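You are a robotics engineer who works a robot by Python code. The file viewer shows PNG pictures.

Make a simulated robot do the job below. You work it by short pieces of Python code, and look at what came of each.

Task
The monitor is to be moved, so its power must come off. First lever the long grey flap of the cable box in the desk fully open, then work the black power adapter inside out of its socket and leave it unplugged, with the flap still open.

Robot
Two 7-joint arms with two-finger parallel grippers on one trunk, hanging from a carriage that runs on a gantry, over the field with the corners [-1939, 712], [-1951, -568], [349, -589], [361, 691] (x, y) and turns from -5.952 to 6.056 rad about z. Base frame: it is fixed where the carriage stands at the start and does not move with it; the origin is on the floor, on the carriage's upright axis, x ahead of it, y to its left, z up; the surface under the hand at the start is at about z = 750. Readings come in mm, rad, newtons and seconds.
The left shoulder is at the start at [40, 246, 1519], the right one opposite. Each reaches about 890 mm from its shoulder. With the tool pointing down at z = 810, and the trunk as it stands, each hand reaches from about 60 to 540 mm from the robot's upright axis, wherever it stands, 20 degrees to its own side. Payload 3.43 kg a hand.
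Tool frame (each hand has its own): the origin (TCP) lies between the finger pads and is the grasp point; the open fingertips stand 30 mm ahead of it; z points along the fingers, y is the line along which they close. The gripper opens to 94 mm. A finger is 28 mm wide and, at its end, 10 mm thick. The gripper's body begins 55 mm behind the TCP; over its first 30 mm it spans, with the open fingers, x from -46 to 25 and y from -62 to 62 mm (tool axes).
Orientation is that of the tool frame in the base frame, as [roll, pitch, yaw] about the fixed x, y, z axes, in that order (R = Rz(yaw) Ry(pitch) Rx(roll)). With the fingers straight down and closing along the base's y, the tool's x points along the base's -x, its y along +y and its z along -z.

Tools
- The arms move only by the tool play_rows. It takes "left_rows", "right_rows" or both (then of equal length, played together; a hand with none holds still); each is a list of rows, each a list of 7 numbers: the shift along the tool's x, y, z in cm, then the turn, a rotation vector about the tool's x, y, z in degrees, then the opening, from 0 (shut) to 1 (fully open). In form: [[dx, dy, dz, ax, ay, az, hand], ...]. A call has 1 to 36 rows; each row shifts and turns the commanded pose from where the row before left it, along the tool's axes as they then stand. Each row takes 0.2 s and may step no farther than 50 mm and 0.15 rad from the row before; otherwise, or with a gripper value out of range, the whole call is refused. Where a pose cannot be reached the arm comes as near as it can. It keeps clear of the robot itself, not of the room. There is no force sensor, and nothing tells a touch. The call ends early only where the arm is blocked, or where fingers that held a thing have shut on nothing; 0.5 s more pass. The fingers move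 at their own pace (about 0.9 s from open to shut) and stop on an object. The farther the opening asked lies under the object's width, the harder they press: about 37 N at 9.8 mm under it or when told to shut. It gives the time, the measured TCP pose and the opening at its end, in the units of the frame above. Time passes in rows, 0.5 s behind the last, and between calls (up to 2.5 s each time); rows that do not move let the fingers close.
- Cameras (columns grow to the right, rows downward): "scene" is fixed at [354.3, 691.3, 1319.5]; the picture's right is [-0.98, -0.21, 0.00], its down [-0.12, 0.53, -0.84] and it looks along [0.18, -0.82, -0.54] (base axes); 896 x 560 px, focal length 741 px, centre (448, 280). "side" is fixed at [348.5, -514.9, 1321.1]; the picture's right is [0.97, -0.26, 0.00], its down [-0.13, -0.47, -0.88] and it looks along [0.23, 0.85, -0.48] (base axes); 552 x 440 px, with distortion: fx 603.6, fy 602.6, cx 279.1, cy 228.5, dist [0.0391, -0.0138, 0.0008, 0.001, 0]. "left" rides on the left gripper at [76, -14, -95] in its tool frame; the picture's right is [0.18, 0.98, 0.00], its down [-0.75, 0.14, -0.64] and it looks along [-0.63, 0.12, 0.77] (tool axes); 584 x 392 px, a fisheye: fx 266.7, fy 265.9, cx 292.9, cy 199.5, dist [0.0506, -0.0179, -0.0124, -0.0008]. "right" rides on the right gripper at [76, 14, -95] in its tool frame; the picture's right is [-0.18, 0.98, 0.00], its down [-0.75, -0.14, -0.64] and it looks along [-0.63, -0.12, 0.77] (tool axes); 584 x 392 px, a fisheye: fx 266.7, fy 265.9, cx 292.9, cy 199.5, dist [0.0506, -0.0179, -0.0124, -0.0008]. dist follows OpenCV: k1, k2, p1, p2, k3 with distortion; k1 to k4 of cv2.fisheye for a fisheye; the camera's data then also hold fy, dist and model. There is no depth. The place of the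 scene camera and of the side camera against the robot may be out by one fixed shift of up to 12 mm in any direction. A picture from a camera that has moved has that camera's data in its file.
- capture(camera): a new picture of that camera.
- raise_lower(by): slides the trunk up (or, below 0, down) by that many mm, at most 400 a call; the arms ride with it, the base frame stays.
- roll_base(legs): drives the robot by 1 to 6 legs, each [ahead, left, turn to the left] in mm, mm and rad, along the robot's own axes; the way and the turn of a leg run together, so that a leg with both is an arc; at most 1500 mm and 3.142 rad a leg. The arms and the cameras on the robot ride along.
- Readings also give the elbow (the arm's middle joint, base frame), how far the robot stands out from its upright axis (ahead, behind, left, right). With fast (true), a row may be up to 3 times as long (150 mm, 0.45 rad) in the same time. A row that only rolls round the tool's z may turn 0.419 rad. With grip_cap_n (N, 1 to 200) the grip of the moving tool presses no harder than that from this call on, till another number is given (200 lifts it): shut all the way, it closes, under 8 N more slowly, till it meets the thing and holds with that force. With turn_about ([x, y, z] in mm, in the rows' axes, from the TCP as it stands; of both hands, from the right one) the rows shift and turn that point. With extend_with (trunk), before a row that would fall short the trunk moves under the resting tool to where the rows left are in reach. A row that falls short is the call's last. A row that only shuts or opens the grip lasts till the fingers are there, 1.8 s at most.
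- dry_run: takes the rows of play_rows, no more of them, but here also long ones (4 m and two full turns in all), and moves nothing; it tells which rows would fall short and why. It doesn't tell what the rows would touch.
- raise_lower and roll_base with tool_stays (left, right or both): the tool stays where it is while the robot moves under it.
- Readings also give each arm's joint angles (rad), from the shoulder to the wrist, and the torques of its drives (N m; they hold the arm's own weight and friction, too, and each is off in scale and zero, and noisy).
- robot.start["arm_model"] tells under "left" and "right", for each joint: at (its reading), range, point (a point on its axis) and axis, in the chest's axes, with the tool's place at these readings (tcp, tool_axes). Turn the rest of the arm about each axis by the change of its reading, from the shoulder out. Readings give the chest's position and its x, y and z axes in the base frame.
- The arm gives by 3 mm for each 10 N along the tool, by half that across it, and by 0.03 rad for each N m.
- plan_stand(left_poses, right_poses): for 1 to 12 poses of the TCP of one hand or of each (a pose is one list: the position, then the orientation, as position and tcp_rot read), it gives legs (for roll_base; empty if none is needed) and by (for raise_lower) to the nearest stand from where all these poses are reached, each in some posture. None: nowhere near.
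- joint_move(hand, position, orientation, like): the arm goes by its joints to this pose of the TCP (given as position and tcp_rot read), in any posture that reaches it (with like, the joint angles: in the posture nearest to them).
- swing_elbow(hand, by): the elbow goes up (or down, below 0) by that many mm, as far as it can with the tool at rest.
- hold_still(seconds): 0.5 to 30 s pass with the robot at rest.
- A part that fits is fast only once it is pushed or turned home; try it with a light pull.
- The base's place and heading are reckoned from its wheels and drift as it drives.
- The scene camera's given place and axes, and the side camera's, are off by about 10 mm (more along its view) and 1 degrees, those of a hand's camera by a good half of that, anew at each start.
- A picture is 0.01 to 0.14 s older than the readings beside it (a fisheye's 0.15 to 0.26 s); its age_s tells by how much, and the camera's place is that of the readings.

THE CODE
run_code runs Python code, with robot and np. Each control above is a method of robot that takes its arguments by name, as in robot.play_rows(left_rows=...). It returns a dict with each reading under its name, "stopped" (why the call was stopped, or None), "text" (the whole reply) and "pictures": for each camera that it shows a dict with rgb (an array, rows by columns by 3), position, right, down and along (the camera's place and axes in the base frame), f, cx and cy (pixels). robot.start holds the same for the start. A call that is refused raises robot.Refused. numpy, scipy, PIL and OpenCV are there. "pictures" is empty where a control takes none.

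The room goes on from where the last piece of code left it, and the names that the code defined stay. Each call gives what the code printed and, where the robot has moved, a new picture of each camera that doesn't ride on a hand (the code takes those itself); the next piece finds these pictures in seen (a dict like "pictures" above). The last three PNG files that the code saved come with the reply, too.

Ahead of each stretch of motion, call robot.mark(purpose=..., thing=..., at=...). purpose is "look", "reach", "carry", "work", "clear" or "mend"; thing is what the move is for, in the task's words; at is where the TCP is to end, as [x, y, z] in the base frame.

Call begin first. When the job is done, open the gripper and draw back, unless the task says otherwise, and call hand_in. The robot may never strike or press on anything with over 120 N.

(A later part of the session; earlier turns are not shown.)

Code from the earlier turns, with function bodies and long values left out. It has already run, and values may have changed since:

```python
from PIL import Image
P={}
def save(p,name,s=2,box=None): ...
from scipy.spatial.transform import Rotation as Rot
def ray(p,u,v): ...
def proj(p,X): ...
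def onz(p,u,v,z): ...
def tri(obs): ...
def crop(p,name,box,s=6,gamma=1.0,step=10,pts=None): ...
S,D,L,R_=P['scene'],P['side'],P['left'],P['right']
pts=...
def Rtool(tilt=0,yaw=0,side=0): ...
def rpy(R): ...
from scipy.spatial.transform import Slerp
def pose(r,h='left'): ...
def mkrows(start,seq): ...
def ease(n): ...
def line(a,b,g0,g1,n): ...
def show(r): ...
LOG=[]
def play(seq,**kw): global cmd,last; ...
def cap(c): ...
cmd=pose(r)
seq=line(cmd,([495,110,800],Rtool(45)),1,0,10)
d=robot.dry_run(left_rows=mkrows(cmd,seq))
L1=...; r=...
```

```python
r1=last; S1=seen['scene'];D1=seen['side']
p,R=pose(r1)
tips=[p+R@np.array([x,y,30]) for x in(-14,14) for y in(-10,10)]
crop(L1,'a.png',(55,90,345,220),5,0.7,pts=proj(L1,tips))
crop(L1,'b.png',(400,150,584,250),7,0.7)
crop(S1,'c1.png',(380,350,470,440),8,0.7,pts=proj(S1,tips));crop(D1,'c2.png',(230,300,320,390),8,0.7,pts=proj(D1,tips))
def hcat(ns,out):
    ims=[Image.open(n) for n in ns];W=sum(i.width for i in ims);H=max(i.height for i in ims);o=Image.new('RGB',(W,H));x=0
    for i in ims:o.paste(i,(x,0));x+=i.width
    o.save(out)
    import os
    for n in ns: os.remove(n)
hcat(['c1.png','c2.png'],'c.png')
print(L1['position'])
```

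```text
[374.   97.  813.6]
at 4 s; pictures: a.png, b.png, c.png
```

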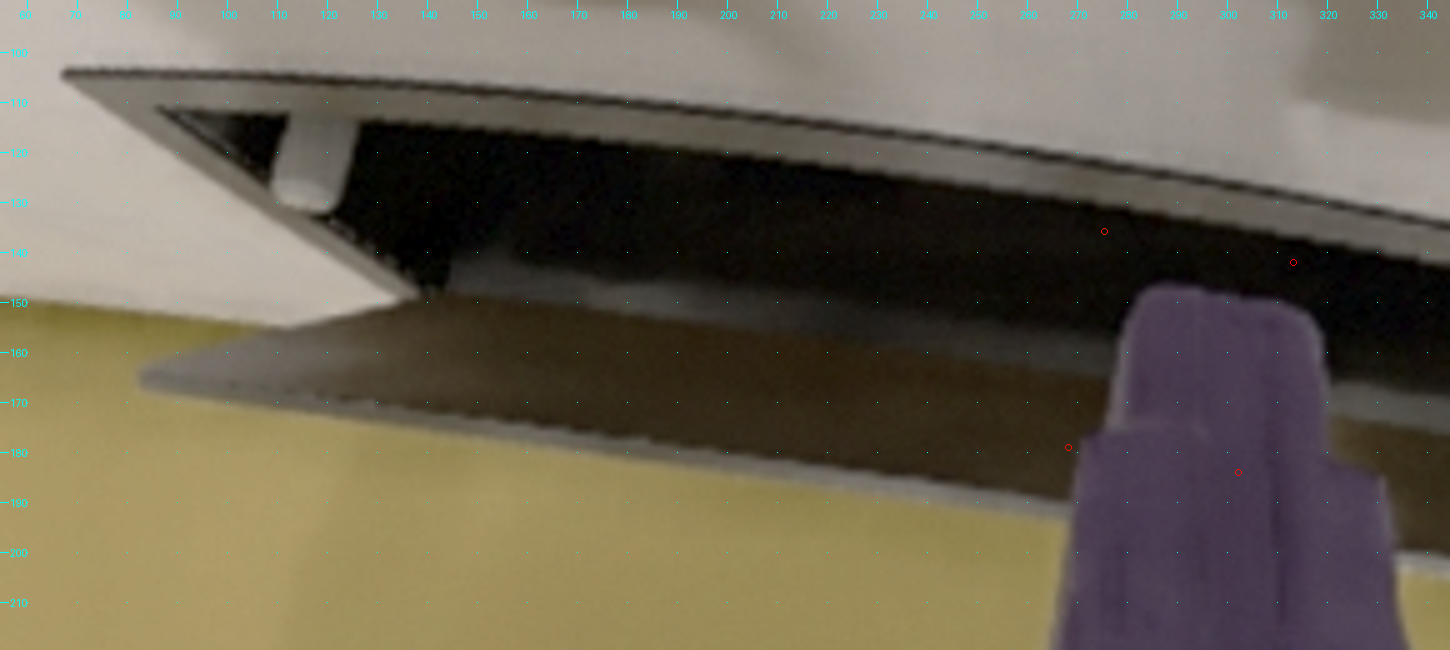

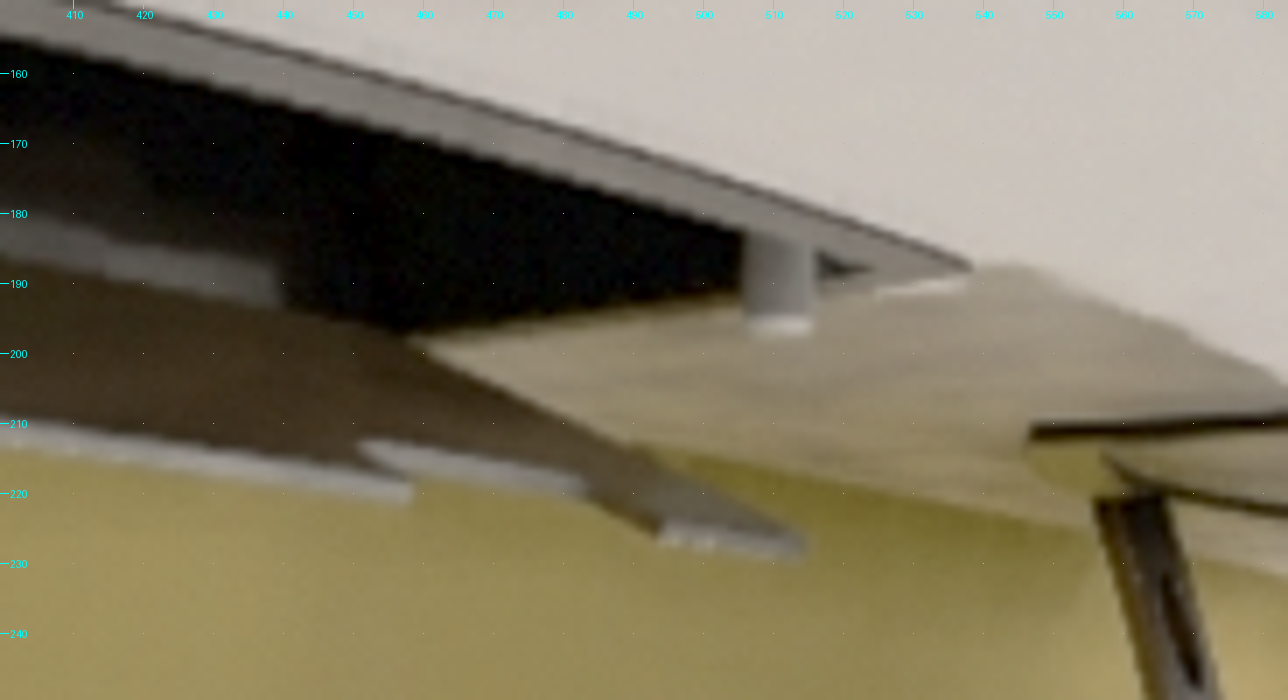

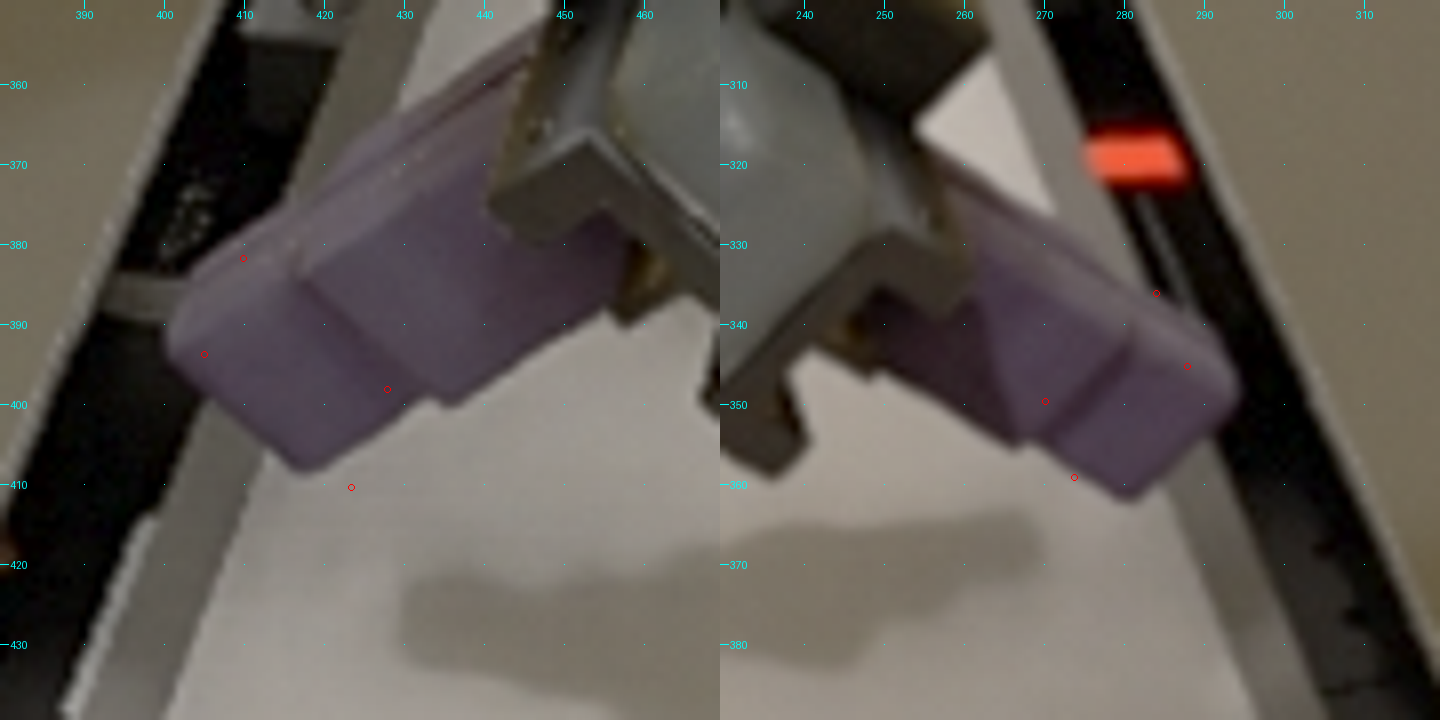

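```python
def tp(r,h,x,y,z=30):
    p,R=pose(r,h);return p+R@np.array([x,y,z])
st=robot.start
tl=[tp(st,'left',x,y) for x in(-14,14) for y in(-57,-47,47,57)]
tr=[tp(st,'right',x,y) for x in(-14,14) for y in(-57,-47,47,57)]
crop(S,'c1.png',(470,300,570,460),6,0.6,pts=proj(S,tl));crop(S,'c2.png',(325,20,420,110),7,0.6,pts=proj(S,tr));hcat(['c1.png','c2.png'],'a.png')
crop(D,'c1.png',(125,130,195,200),7,0.6,pts=proj(D,tl));crop(D,'c2.png',(415,200,552,320),7,0.6,pts=proj(D,tr));hcat(['c1.png','c2.png'],'b.png')
crop(L,'c1.png',(170,110,240,190),7,0.6,pts=proj(L,tl));crop(L,'c2.png',(350,140,430,220),7,0.6,pts=proj(L,tl));hcat(['c1.png','c2.png'],'c.png')
```

```text
at 4 s; pictures: a.png, b.png, c.png
```

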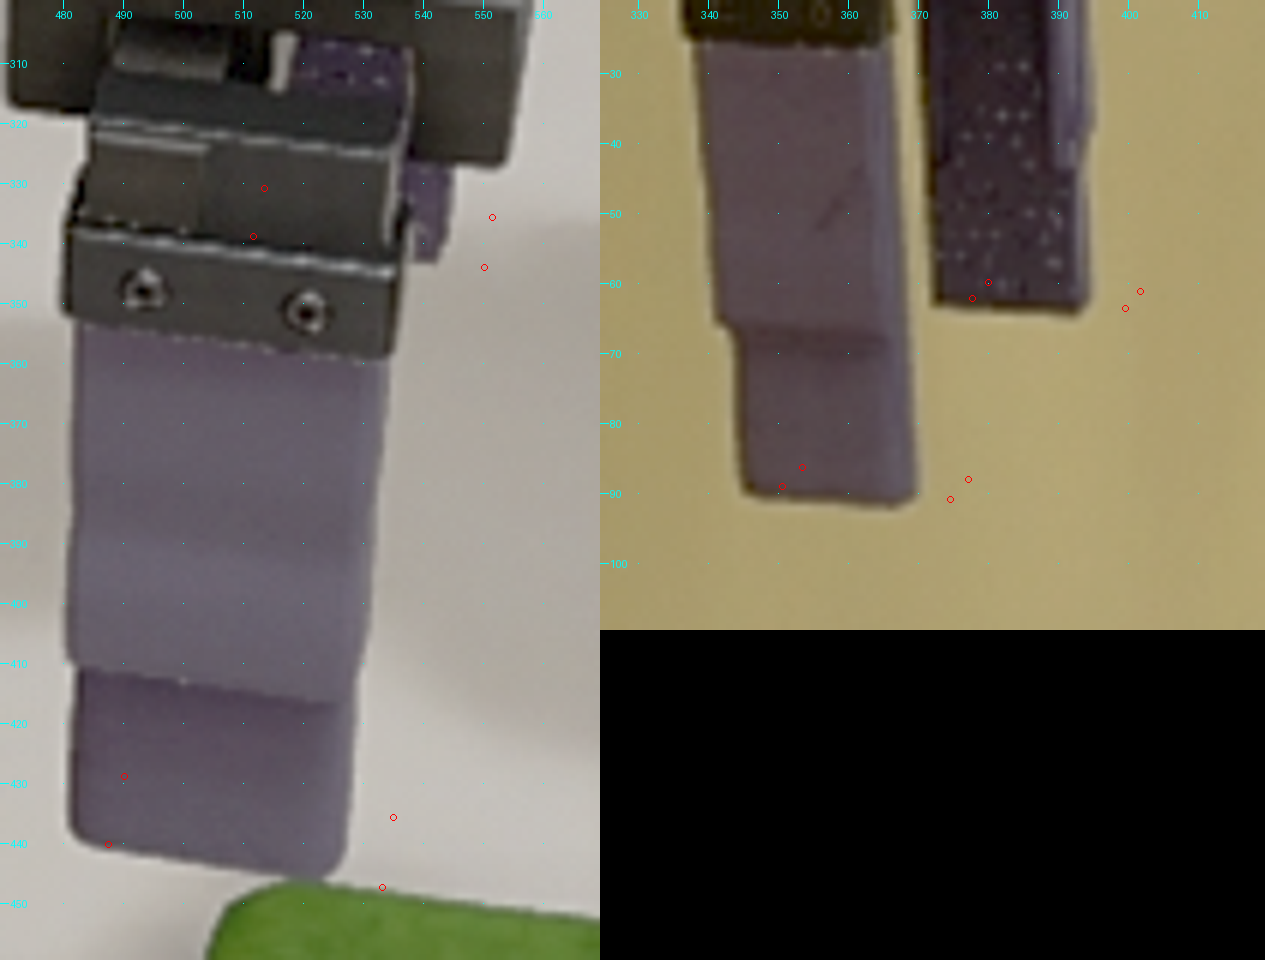

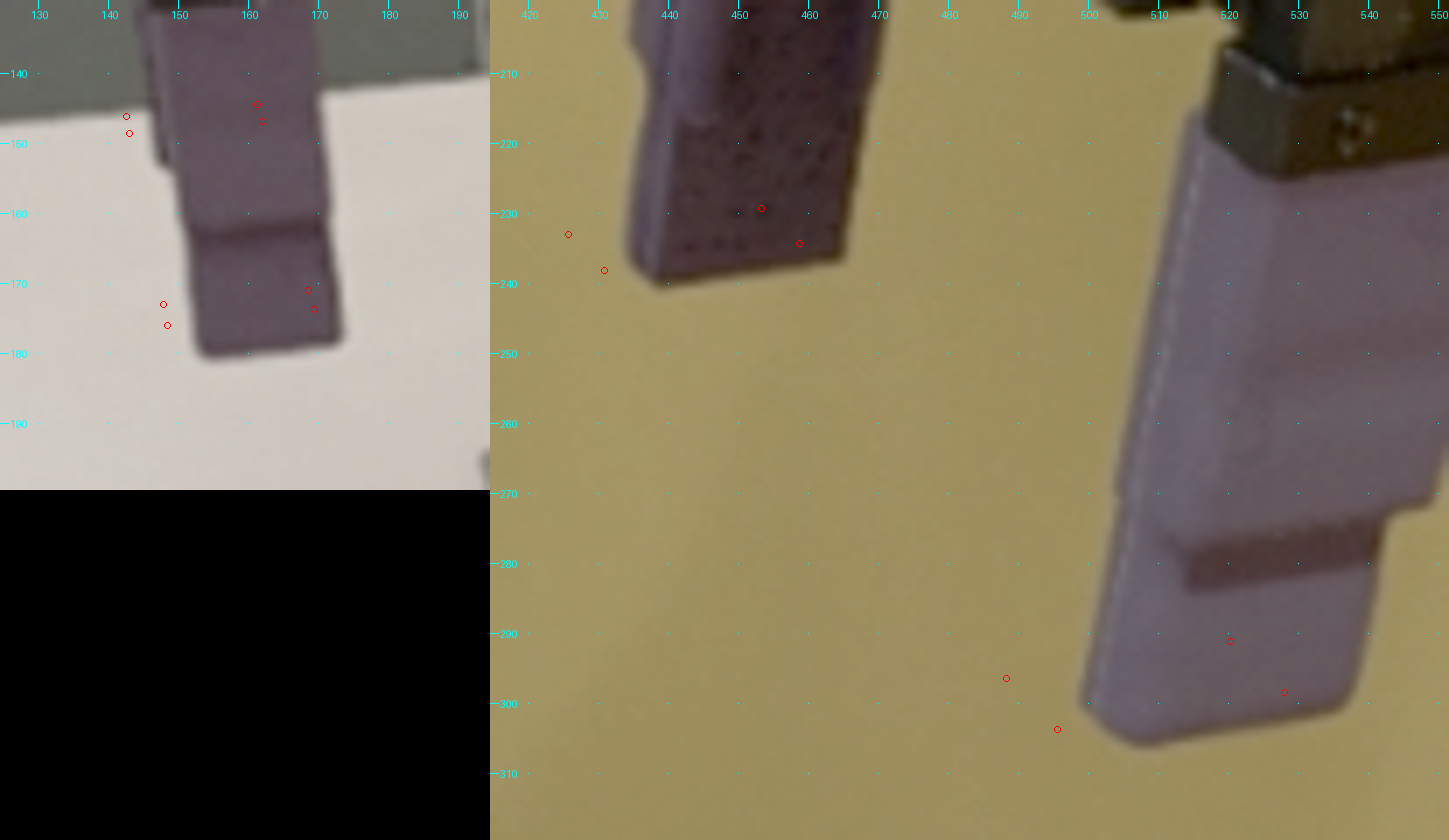

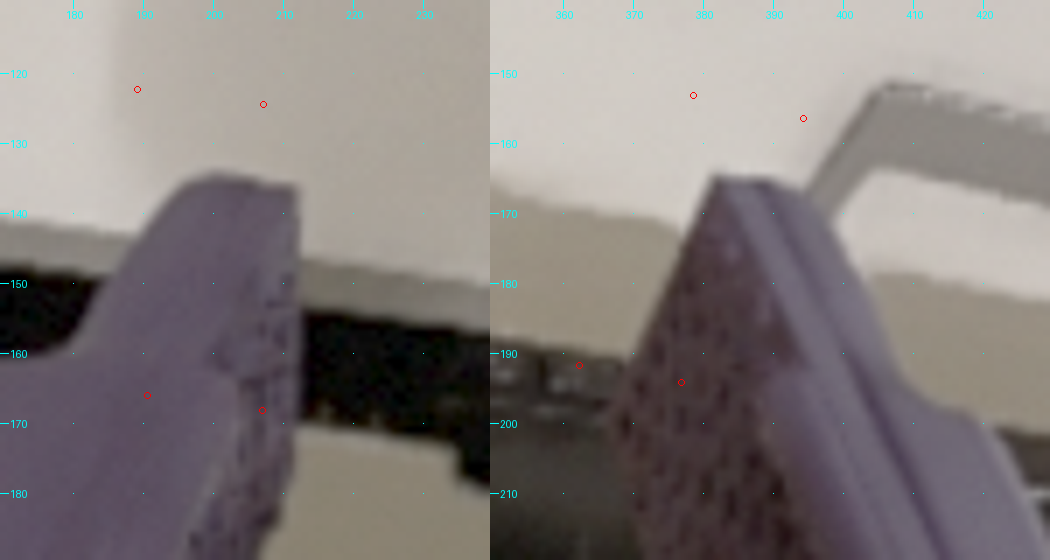

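```python
from scipy.optimize import least_squares
def corr(p,c):
    A=np.stack([p['right'],p['down'],p['along']],1).astype(float)
    q=dict(p);q['position']=np.array(p['position'],float)+A@c[:3]
    B=A@Rot.from_rotvec(c[3:6],degrees=True).as_matrix()
    q['right'],q['down'],q['along']=B[:,0],B[:,1],B[:,2];return q
# box params: x0,y0,z0,yaw,W,Len, border, tipx,tipz
def bp(b,x,y,z):
    c,s=np.cos(b[3]),np.sin(b[3]);return np.array([b[0]+c*x-s*y,b[1]+s*x+c*y,b[2]+z])
def model(b):
    W,Ln,bo,tx,tz,by,px,py,pz,ny=b[4:]
    return {'frame near -y':bp(b,0,0,0),'frame far -y':bp(b,W,0,0),'frame near +y':bp(b,0,Ln,0),'frame far +y':bp(b,W,Ln,0),
    'flap tip -y':bp(b,tx,by+1,tz),'flap tip +y':bp(b,tx,Ln-by-1,tz),'flap hinge -y':bp(b,W-bo,by,0),'flap hinge +y':bp(b,W-bo,Ln-by,0),
    'pin -y':bp(b,px,py,pz),'pin +y':bp(b,px,Ln-py,pz),'notch -y':bp(b,tx,ny,tz),'in -y':bp(b,bo,by,0),'in +y':bp(b,bo,Ln-by,0)}
ci={id(S):0,id(D):1,id(L):2,id(R_):3,id(S1):0,id(D1):1,id(L1):2}
OB=[(k,*o) for k,os_ in pts.items() if k!='red' for o in os_]
OB+=[('frame near -y',L1,66.3,104.7),('frame near +y',L1,538.7,188),('flap tip -y',L1,81,167),('flap tip +y',L1,515.5,230),('pin -y',L1,115,129),('pin +y',L1,511,196.3),('notch -y',L1,458.3,221.5),('in -y',L1,85,110.7),('in +y',L1,525,187.8),('in -y',S,432,330.8),('in +y',D,260,280),('in -y',L,86.7,138)]
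KN=[(tp(st,'left',0,57),S,503.5,443),(tp(st,'left',14,-47),S,543.5,343.7),(tp(st,'right',0,57),S,356.5,91.3),(tp(st,'right',0,-47),S,382.7,64.2),(tp(r1,'left',0,10),S1,408.2,401.5),
(tp(st,'left',0,-57),D,163.2,180),(tp(st,'right',0,47),D,451.8,239),(tp(st,'right',0,-57),D,521,303.7),(tp(r1,'left',0,-10),D1,288,356),
(tp(st,'left',14,-47),L,212.5,136),(tp(st,'left',14,47),L,381.5,164),(tp(st,'left',-14,47),L,365.5,201),(tp(r1,'left',14,0),L1,299,148.3),
(tp(st,'right',14,-47),R_,198,160.5),(tp(st,'right',14,47),R_,367.5,132.5),(tp(st,'right',-14,-47),R_,214.5,197.5)]
def res(v):
    C=v[:24].reshape(4,6);m=model(v[24:]);o=[]
    for k,p,u,w in OB:o+=list((proj(corr(p,C[ci[id(p)]]),m[k])[0]-[u,w])/0.7)
    for X,p,u,w in KN:o+=list((proj(corr(p,C[ci[id(p)]]),X)[0]-[u,w])/1.0)
    o+=list((C/np.array([[12]*3+[1]*3]*2+[[5]*3+[.6]*3]*2)).ravel())
    return np.array(o)
v0=np.r_[np.zeros(24),[525,-56,750,-0.009,139,400,12,22,34,11,22,28,5,303]]
sol=least_squares(res,v0,loss='soft_l1',x_scale='jac')
C=sol.x[:24].reshape(4,6);B=sol.x[24:]
np.set_printoptions(suppress=True,linewidth=150)
print(C.round(2));print(B.round(3));print(np.sqrt(np.diag(np.linalg.inv(sol.jac.T@sol.jac)))[24:].round(2));print(res(sol.x).round(1))
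for k,v in model(B).items():print(k,v.round(1))
```

```text
[[ 0.83 -2.69 -5.82 -0.2   0.38  0.21]
 [ 1.11 -1.64  5.17  0.22 -0.57  0.6 ]
 [-2.91 -4.9  -4.32  0.17  0.1  -0.  ]
 [ 3.06 -4.33 -2.04 -0.19  0.26  0.02]]
[517.175 -55.041 750.729  -0.007 138.041 397.209  11.683  20.113  39.362  11.642  19.654  36.096  10.104 302.441]
[1.02 0.86 0.52 0.   0.91 1.15 0.57 0.71 0.5  0.61 0.85 1.   0.64 0.96]
[ 0.1  0.2  0.1 -0.3  0.5  0.4 -1.8 -0.7  0.2 -0.1  0.1 -0.3 -1.  -0.2  0.7 -0.1 -0.5 -0.4  0.2  0.8 -0.4 -0.1 -0.1  0.4  0.2 -3.5 -0.2  0.7 -0.9
 -1.2  0.   2.6 -0.4  0.2  0.8  0.4  1.3 -0.3 -0.5  0.6  1.   0.2  0.1 -0.7  1.1  0.1  0.5 -1.3 -0.   0.5 -0.6 -0.2  2.5  4.3 -9.4 -2.1 -0.3 -0.4
  1.   0.5 -0.4  2.2  0.2 -0.   1.2  1.3 -1.8 -0.5  1.5 -0.7 -1.5  0.8 -9.3 -0.9  1.4 -0.7  1.8  0.3 -0.5  0.7 -0.7  0.7 -0.   0.4 -0.  -1.2  0.2
  0.  -0.3  0.3  0.1 -0.3 -0.2 -0.5  1.1 -0.2 -0.1 -0.6  0.1 -0.3  0.   0.5 -0.7  0.7  1.4 -0.2 -0.8 -0.3 -1.  -0.5  0.4  2.1 -0.1 -0.2  0.  -0.2
  0.3  0.2  0.1 -0.2 -0.5 -0.2  0.4  0.2  0.1 -0.1  0.4  0.2 -0.6  0.6 -0.6 -1.  -0.9  0.3  0.2 -0.   0.6 -0.9 -0.4 -0.3  0.4  0. ]
frame near -y [517.2 -55.  750.7]
frame far -y [655.2 -56.1 750.7]
frame near +y [520.1 342.2 750.7]
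frame far +y [658.1 341.1 750.7]
flap tip -y [537.4 -42.5 790.1]
flap tip +y [540.1 329.4 790.1]
flap hinge -y [643.6 -44.3 750.7]
flap hinge +y [646.3 329.6 750.7]
pin -y [537.1 -19.1 760.8]
pin +y [539.5 305.9 760.8]
notch -y [539.5 247.2 790.1]
in -y [528.9 -43.5 750.7]
in +y [531.7 330.4 750.7]
at 4 s; pictures: none, as the robot has not moved
```

```python
print(last['right_joint angles'])
H=np.array([643.,749.])
def Ct(x,z,tilt=45,y=110):
    R=Rtool(tilt);return (np.array([x,y,z])-R@np.array([-14,0,30.]),R,0)
def Cp(phi,r=90,**k): return Ct(H[0]-r*np.cos(np.radians(phi)),H[1]+r*np.sin(np.radians(phi)),**k)
seq=[Ct(528.5,784),Ct(533,778.5),Ct(539.5,776),Ct(546,776),Cp(18.5,96),Cp(22.5,93),Cp(28,91)]+[Cp(a) for a in [34,41,48,55,62,69,75,80,83]]
d=robot.dry_run(left_rows=mkrows(cmd,seq+[Cp(a) for a in [90,100,110]])); print(d['text'])
d=robot.dry_run(left_rows=mkrows(cmd,seq)); print(d['text'])
if 'every row' in d['text']:
    robot.mark(purpose='work',thing='long grey flap of the cable box',at=seq[-1][0].tolist())
    r=play(seq)
    L2=cap('left'); save(L2,'l.png',2.5); R2=cap('right'); crop(R2,'r.png',(320,0,584,140),5,0.7)
```

```text
[0.646, -0.115, -0.152, 1.145, 0.005, -1.799, 0.185]
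every row is in reach
every row is in reach
{'stopped': None, 'clock': 7.7, 'left_position': [599.1, 109.3, 848.7], 'left_tcp_rot': [-3.141, 0.78, 3.137], 'left_gripper_width': 0.0, 'left_joint angles': [0.262, -0.175, -0.19, 0.883, 0.26, -0.38, -0.019], 'left_joint torques': [15.53, -4.96, -1.11, 10.12, 0.15, 1.01, -0.05], 'left_elbow': [157.1, 182.8, 1153.7], 'right_position': [619.6, -135.6, 1078.4], 'right_elbow': [265.6, -200.8, 1217.3], 'chest position': [-1.6, 0.0, 1466.4]}
err [-1.8 -0.7 -0.9] [-0.02  0.31 -0.29]
at 8 s; pictures: scene, side, l.png, r.png
```

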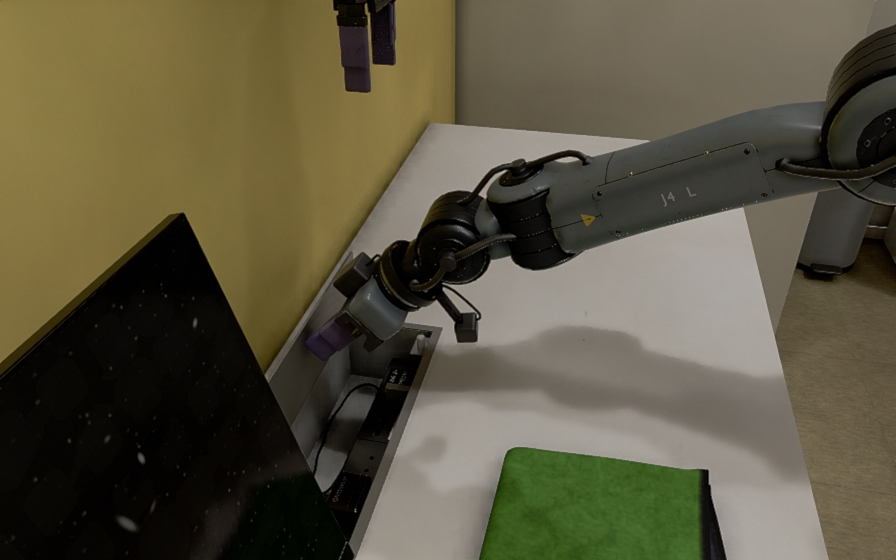

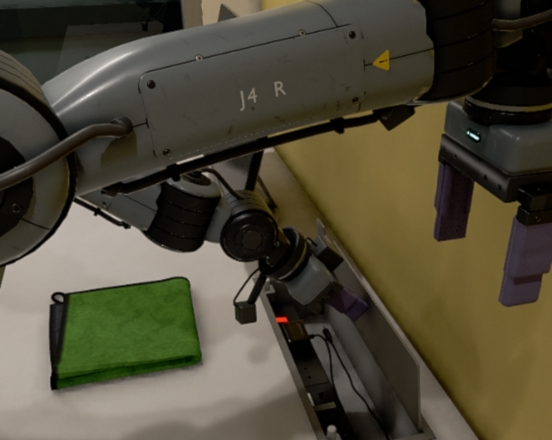

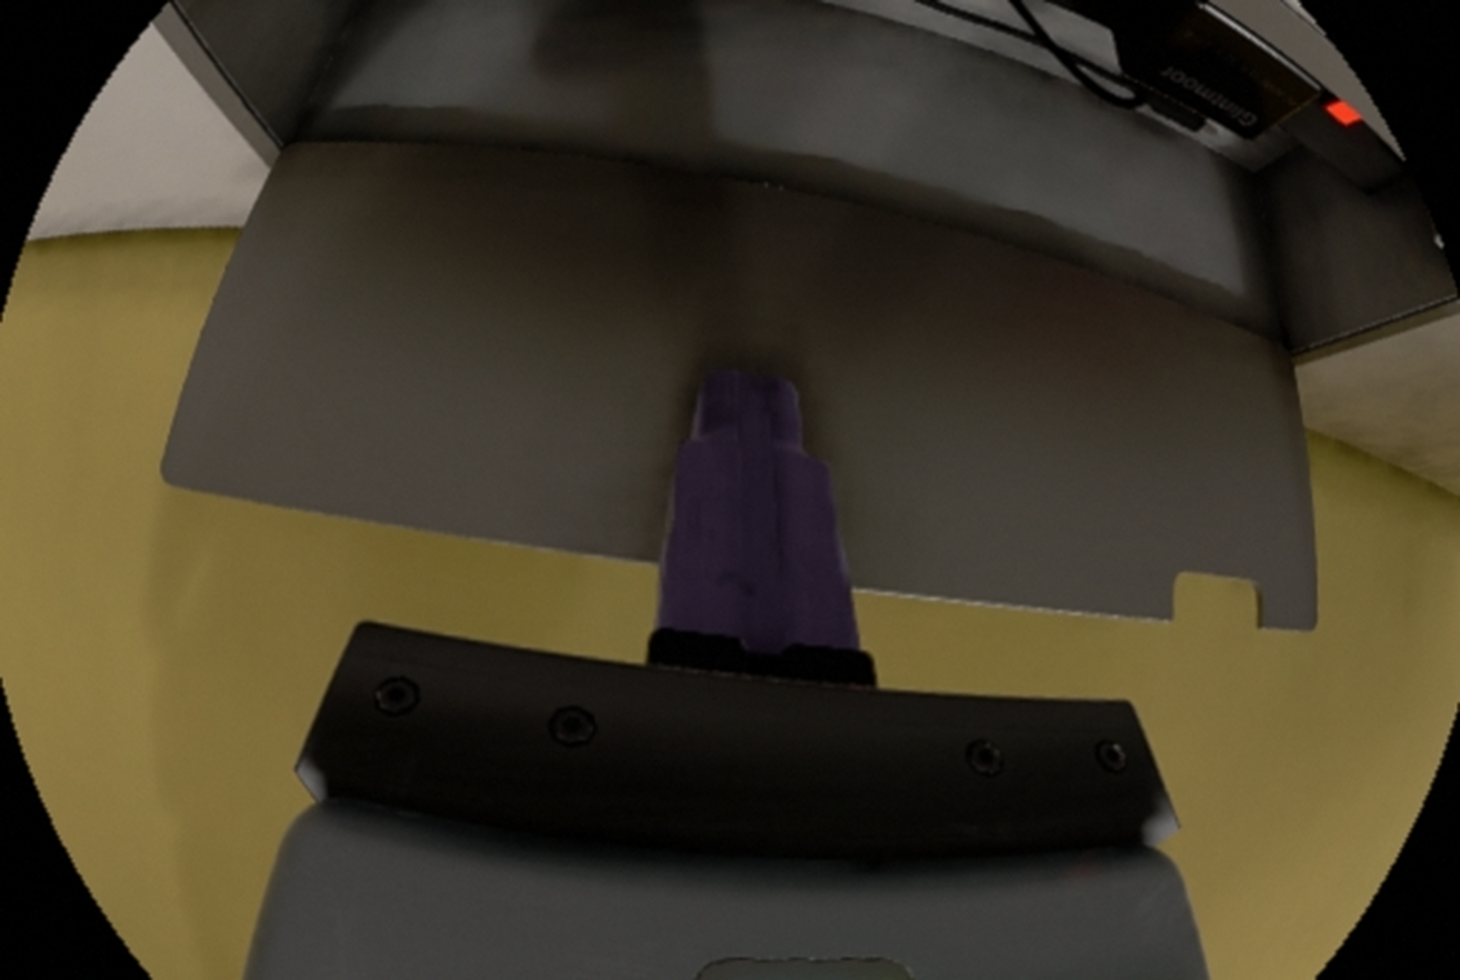

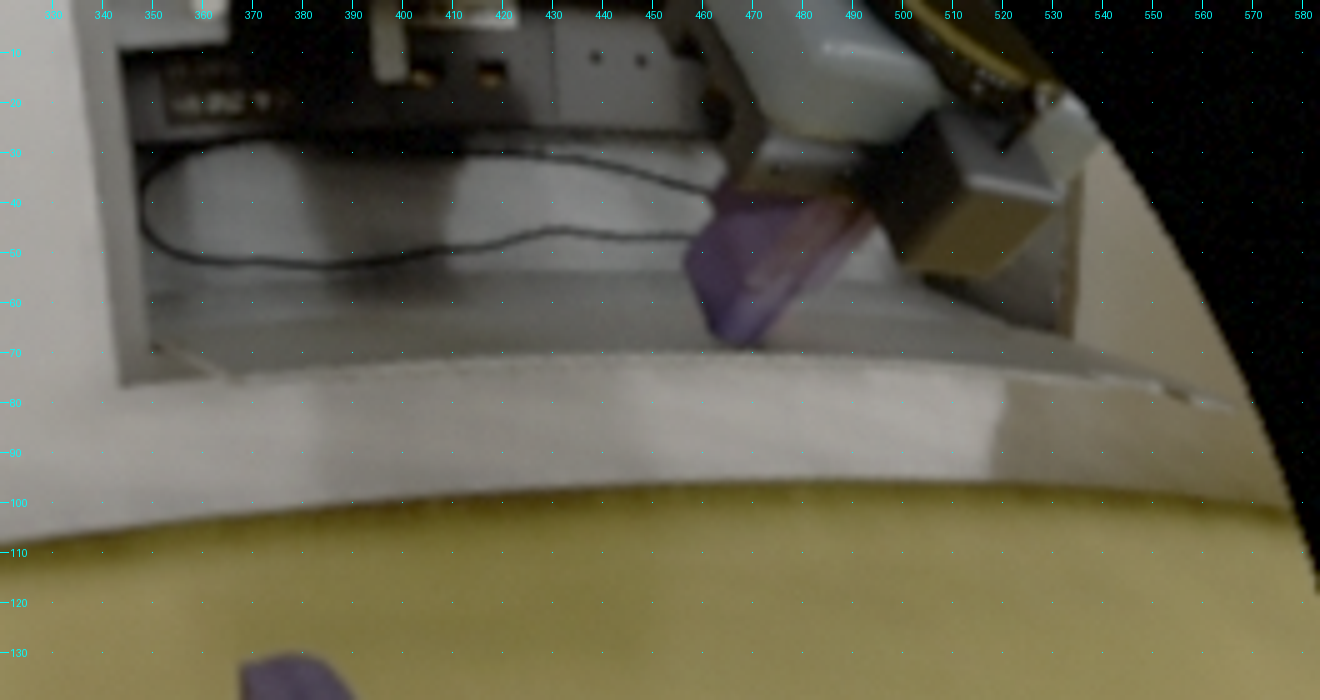

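```python
r2=last;S2=seen['scene'];D2=seen['side']
cS=lambda p:corr(p,C[0]);cD=lambda p:corr(p,C[1]);cL=lambda p:corr(p,C[2]);cR=lambda p:corr(p,C[3])
print(tri([(cL(L2),63,192),(cR(R2),366,76)]))
robot.mark(purpose='work',thing='long grey flap of the cable box',at=Cp(100)[0].tolist())
for s in [[86,89,92],[95.5],[99]]:
    r=play([Cp(a) for a in s]); phi=s[-1]
    e=pose(r)[0]-cmd[0]
    if r['stopped'] or e[0]<-3.0 or r['left_joint torques'][5]>1.7 or r['left_joint torques'][5]<0.7: break
print(phi)
L3=cap('left'); save(L3,'l.png',2); R3=cap('right'); crop(R3,'r.png',(320,0,584,140),5,0.7)
```

```text
(array([628. , -44.8, 859.7]), [0.8, 0.8])
{'stopped': None, 'clock': 8.6, 'left_position': [612.6, 110.4, 849.8], 'left_tcp_rot': [3.139, 0.779, 3.134], 'left_gripper_width': 0.0, 'left_joint angles': [0.314, -0.176, -0.182, 0.813, 0.25, -0.361, -0.01], 'left_joint torques': [16.19, -4.76, -0.56, 9.73, 0.28, 1.04, 0.0], 'left_elbow': [172.6, 181.5, 1159.0], 'right_position': [619.7, -135.6, 1078.5], 'right_elbow': [265.6, -200.8, 1217.3], 'chest position': [-1.6, 0.0, 1466.4]}
err [-2.4  0.4 -0.5] [ 0.11  0.37 -0.33]
{'stopped': None, 'clock': 9.1, 'left_position': [619.0, 109.6, 848.8], 'left_tcp_rot': [3.139, 0.778, 3.136], 'left_gripper_width': 0.0, 'left_joint angles': [0.34, -0.178, -0.176, 0.775, 0.248, -0.351, -0.003], 'left_joint torques': [16.26, -5.03, -0.5, 9.76, 0.18, 1.06, 0.04], 'left_elbow': [180.9, 181.4, 1163.4], 'right_position': [619.8, -135.5, 1078.5], 'right_elbow': [265.6, -200.8, 1217.3], 'chest position': [-1.5, 0.1, 1466.4]}
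err [-1.5 -0.4 -1.1] [ 0.11  0.42 -0.22]
{'stopped': None, 'clock': 9.6, 'left_position': [625.3, 110.3, 849.6], 'left_tcp_rot': [3.139, 0.78, 3.136], 'left_gripper_width': 0.0, 'left_joint angles': [0.368, -0.18, -0.173, 0.733, 0.244, -0.337, 0.002], 'left_joint torques': [16.51, -4.73, -0.8, 9.38, 0.05, 0.96, 0.03], 'left_elbow': [185.4, 182.2, 1168.8], 'right_position': [619.7, -135.5, 1078.5], 'right_elbow': [265.6, -200.8, 1217.3], 'chest position': [-1.6, 0.1, 1466.4]}
err [-0.7  0.3  0.4] [ 0.11  0.31 -0.22]
99
at 10 s; pictures: scene, side, l.png, r.png
```

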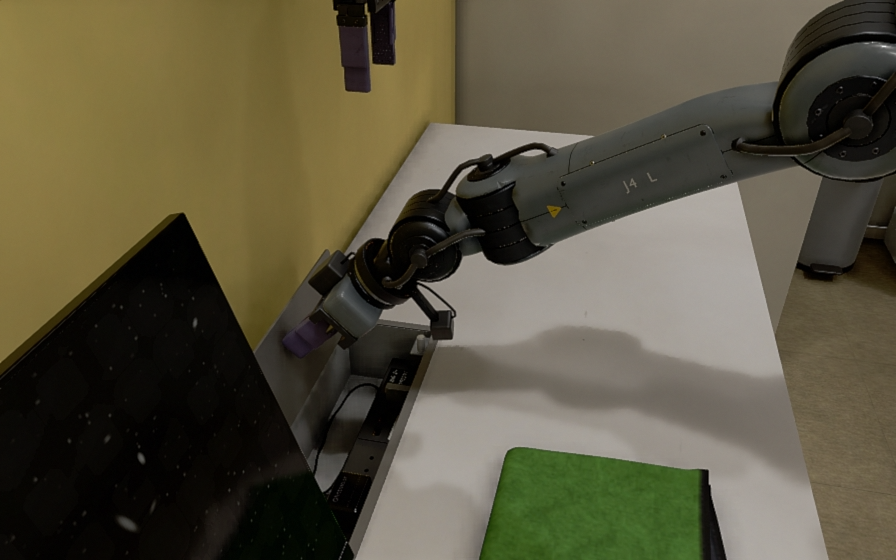

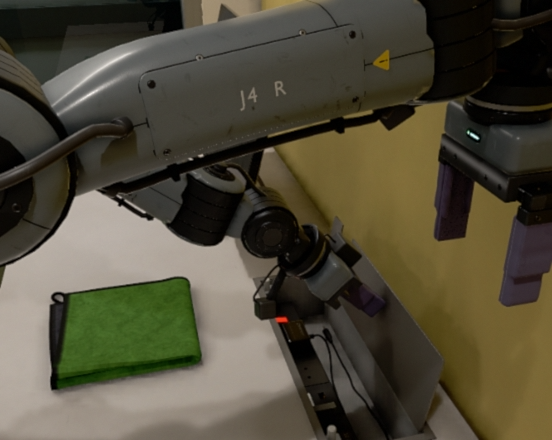

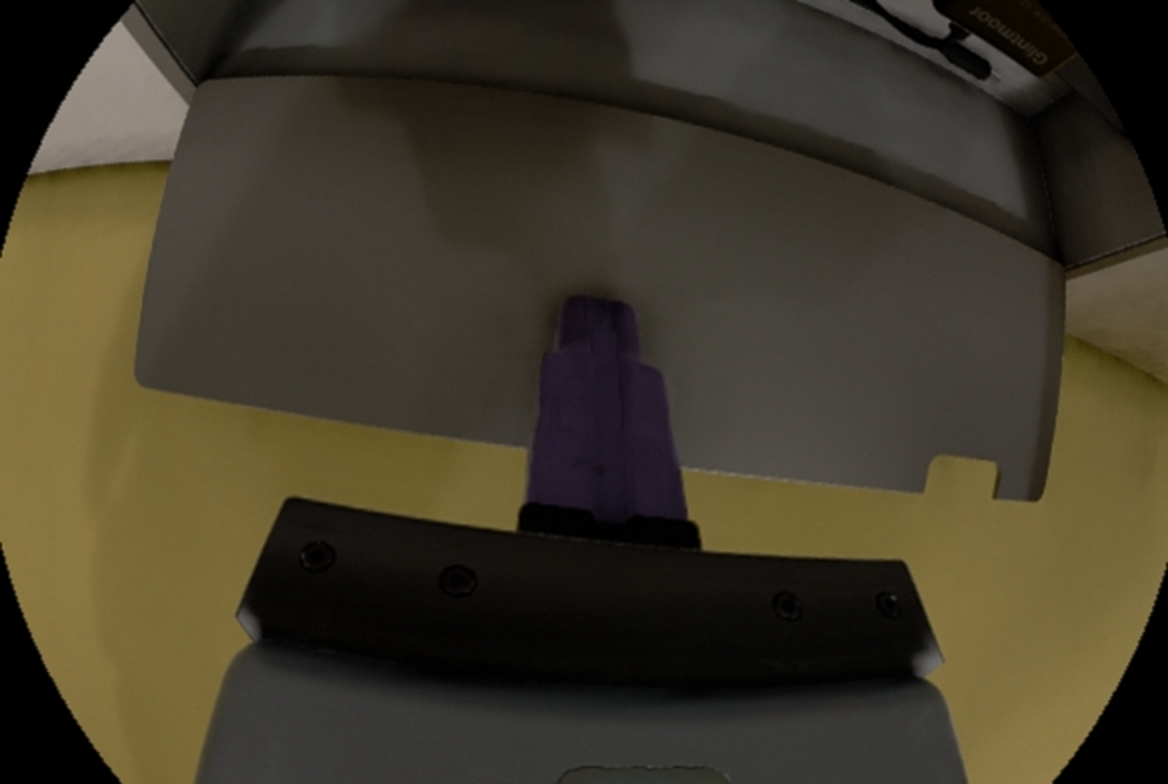

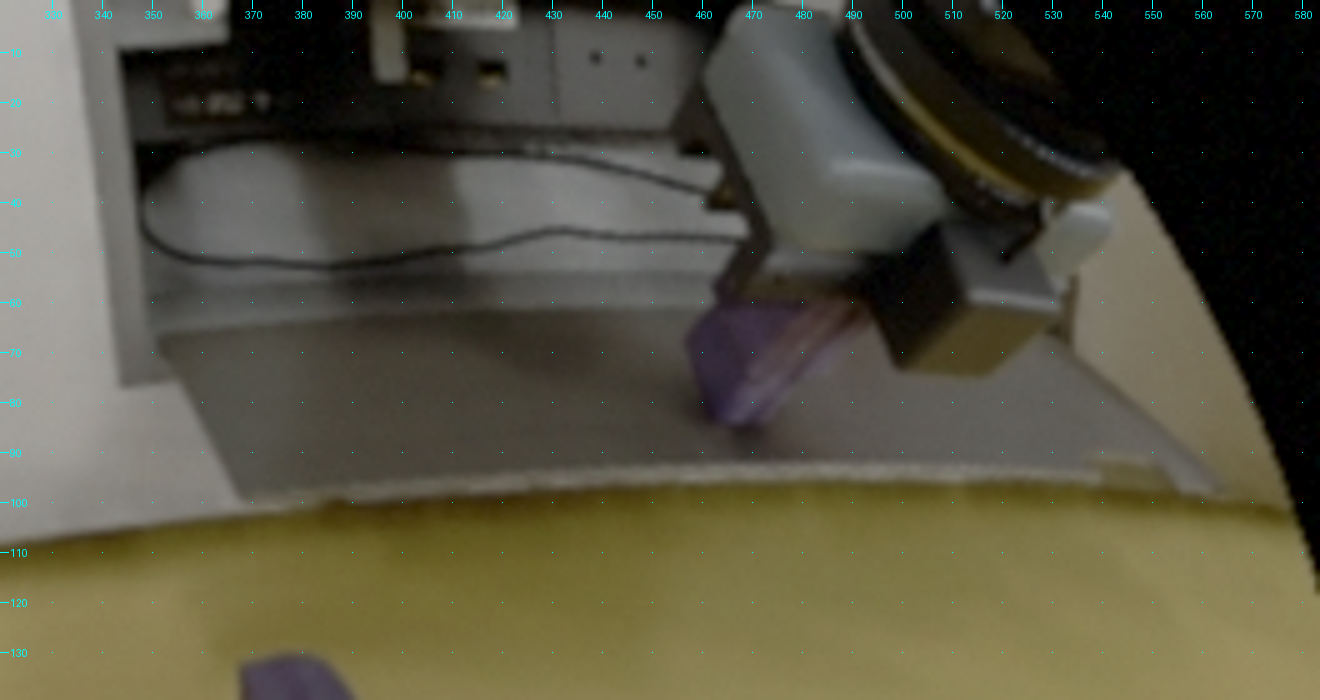

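```python
r3=last
robot.mark(purpose='work',thing='long grey flap of the cable box',at=Cp(108)[0].tolist())
for a in [102.5,106,109.5,113]:
    d=robot.dry_run(left_rows=mkrows(cmd,[Cp(a)]))
    if 'every row' not in d['text']: print(d['text']);break
    r=play([Cp(a)]); phi=a
    e=pose(r)[0]-cmd[0]
    if r['stopped'] or e[0]<-3.2 or r['left_joint torques'][5]>1.5 or r['left_joint torques'][5]<0.7: break
print(phi)
L4=cap('left'); save(L4,'l.png',2); R4=cap('right'); crop(R4,'r.png',(320,0,584,140),5,0.7)
```

```text
{'stopped': None, 'clock': 10.1, 'left_position': [624.8, 109.4, 848.4], 'left_tcp_rot': [3.141, 0.778, 3.136], 'left_gripper_width': 0.0, 'left_joint angles': [0.38, -0.182, -0.171, 0.716, 0.244, -0.33, 0.005], 'left_joint torques': [18.68, -3.98, -0.84, 10.49, -0.12, 1.53, 0.02], 'left_elbow': [190.5, 179.2, 1168.8], 'right_position': [618.2, -134.8, 1076.4], 'right_elbow': [267.3, -205.0, 1214.6], 'chest position': [-1.7, 0.0, 1466.3]}
err [-6.6 -0.6  0.2] [ 0.03  0.42 -0.3 ]
102.5
at 10 s; pictures: scene, side, l.png, r.png
```

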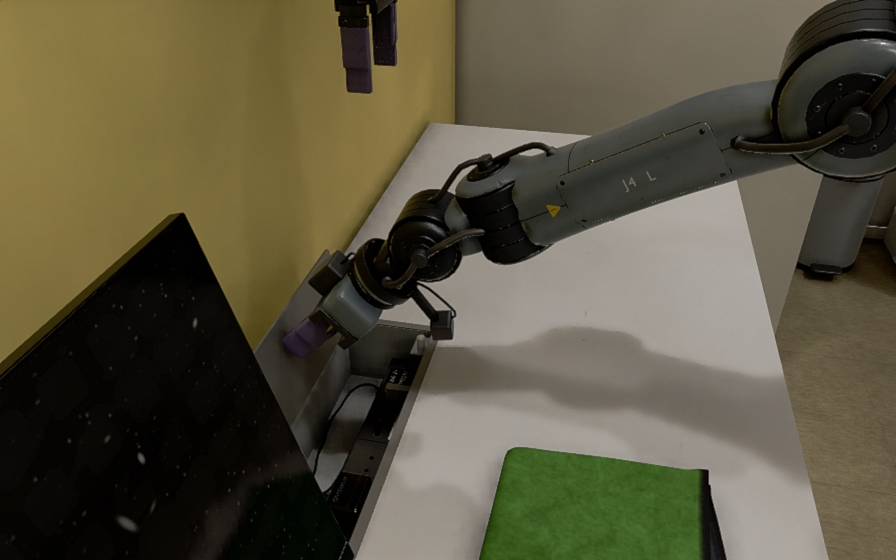

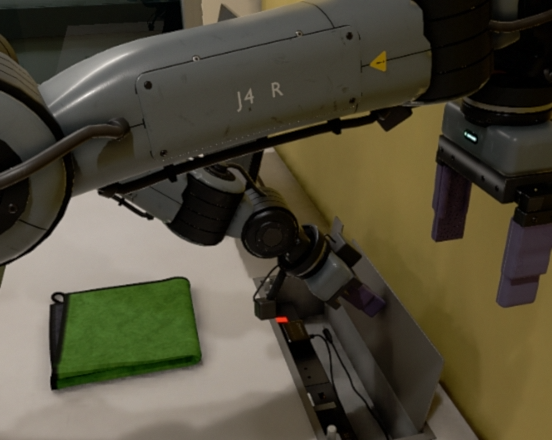

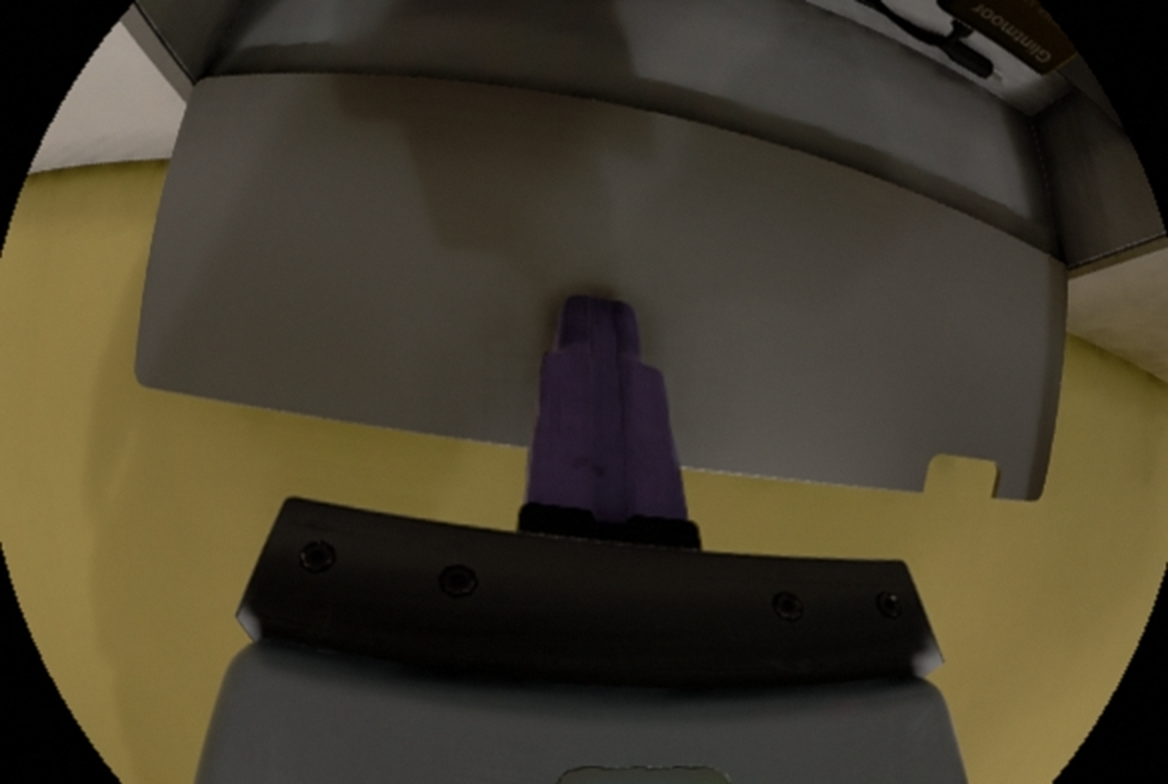

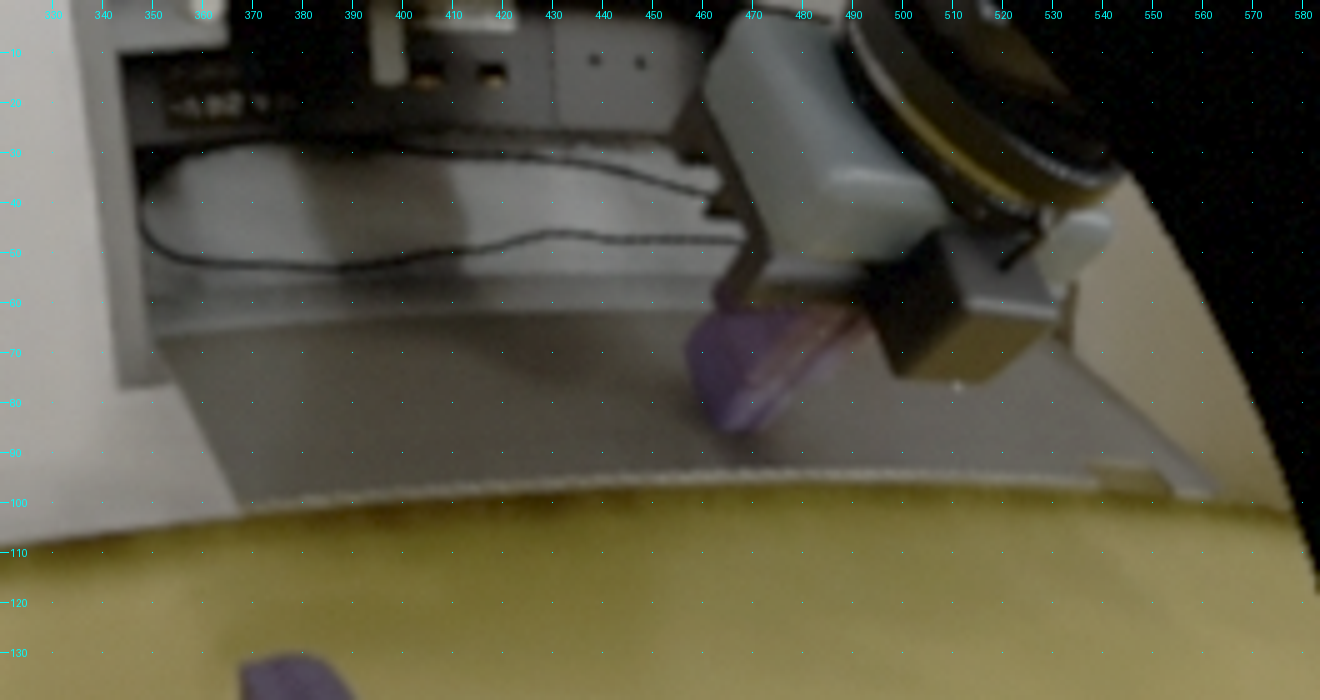

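```python
r4=last;S4=seen['scene'];D4=seen['side']
X=tri([(cL(L4),66.5,192),(cR(R4),368,101),(cD(D4),444,360)]);print(X,np.degrees(np.arctan2(X[0][2]-749,641.5-X[0][0])))
crop(S4,'a.png',(300,420,400,560),8,0.45)
crop(D2,'b.png',(260,290,360,400),9,0.45)
crop(L2,'c.png',(390,0,584,110),7,0.45)
```

```text
(array([657.6, -43.6, 858.7]), [0.8, 2.8, 2.4]) 98.3493453383429
at 10 s; pictures: a.png, b.png, c.png
```

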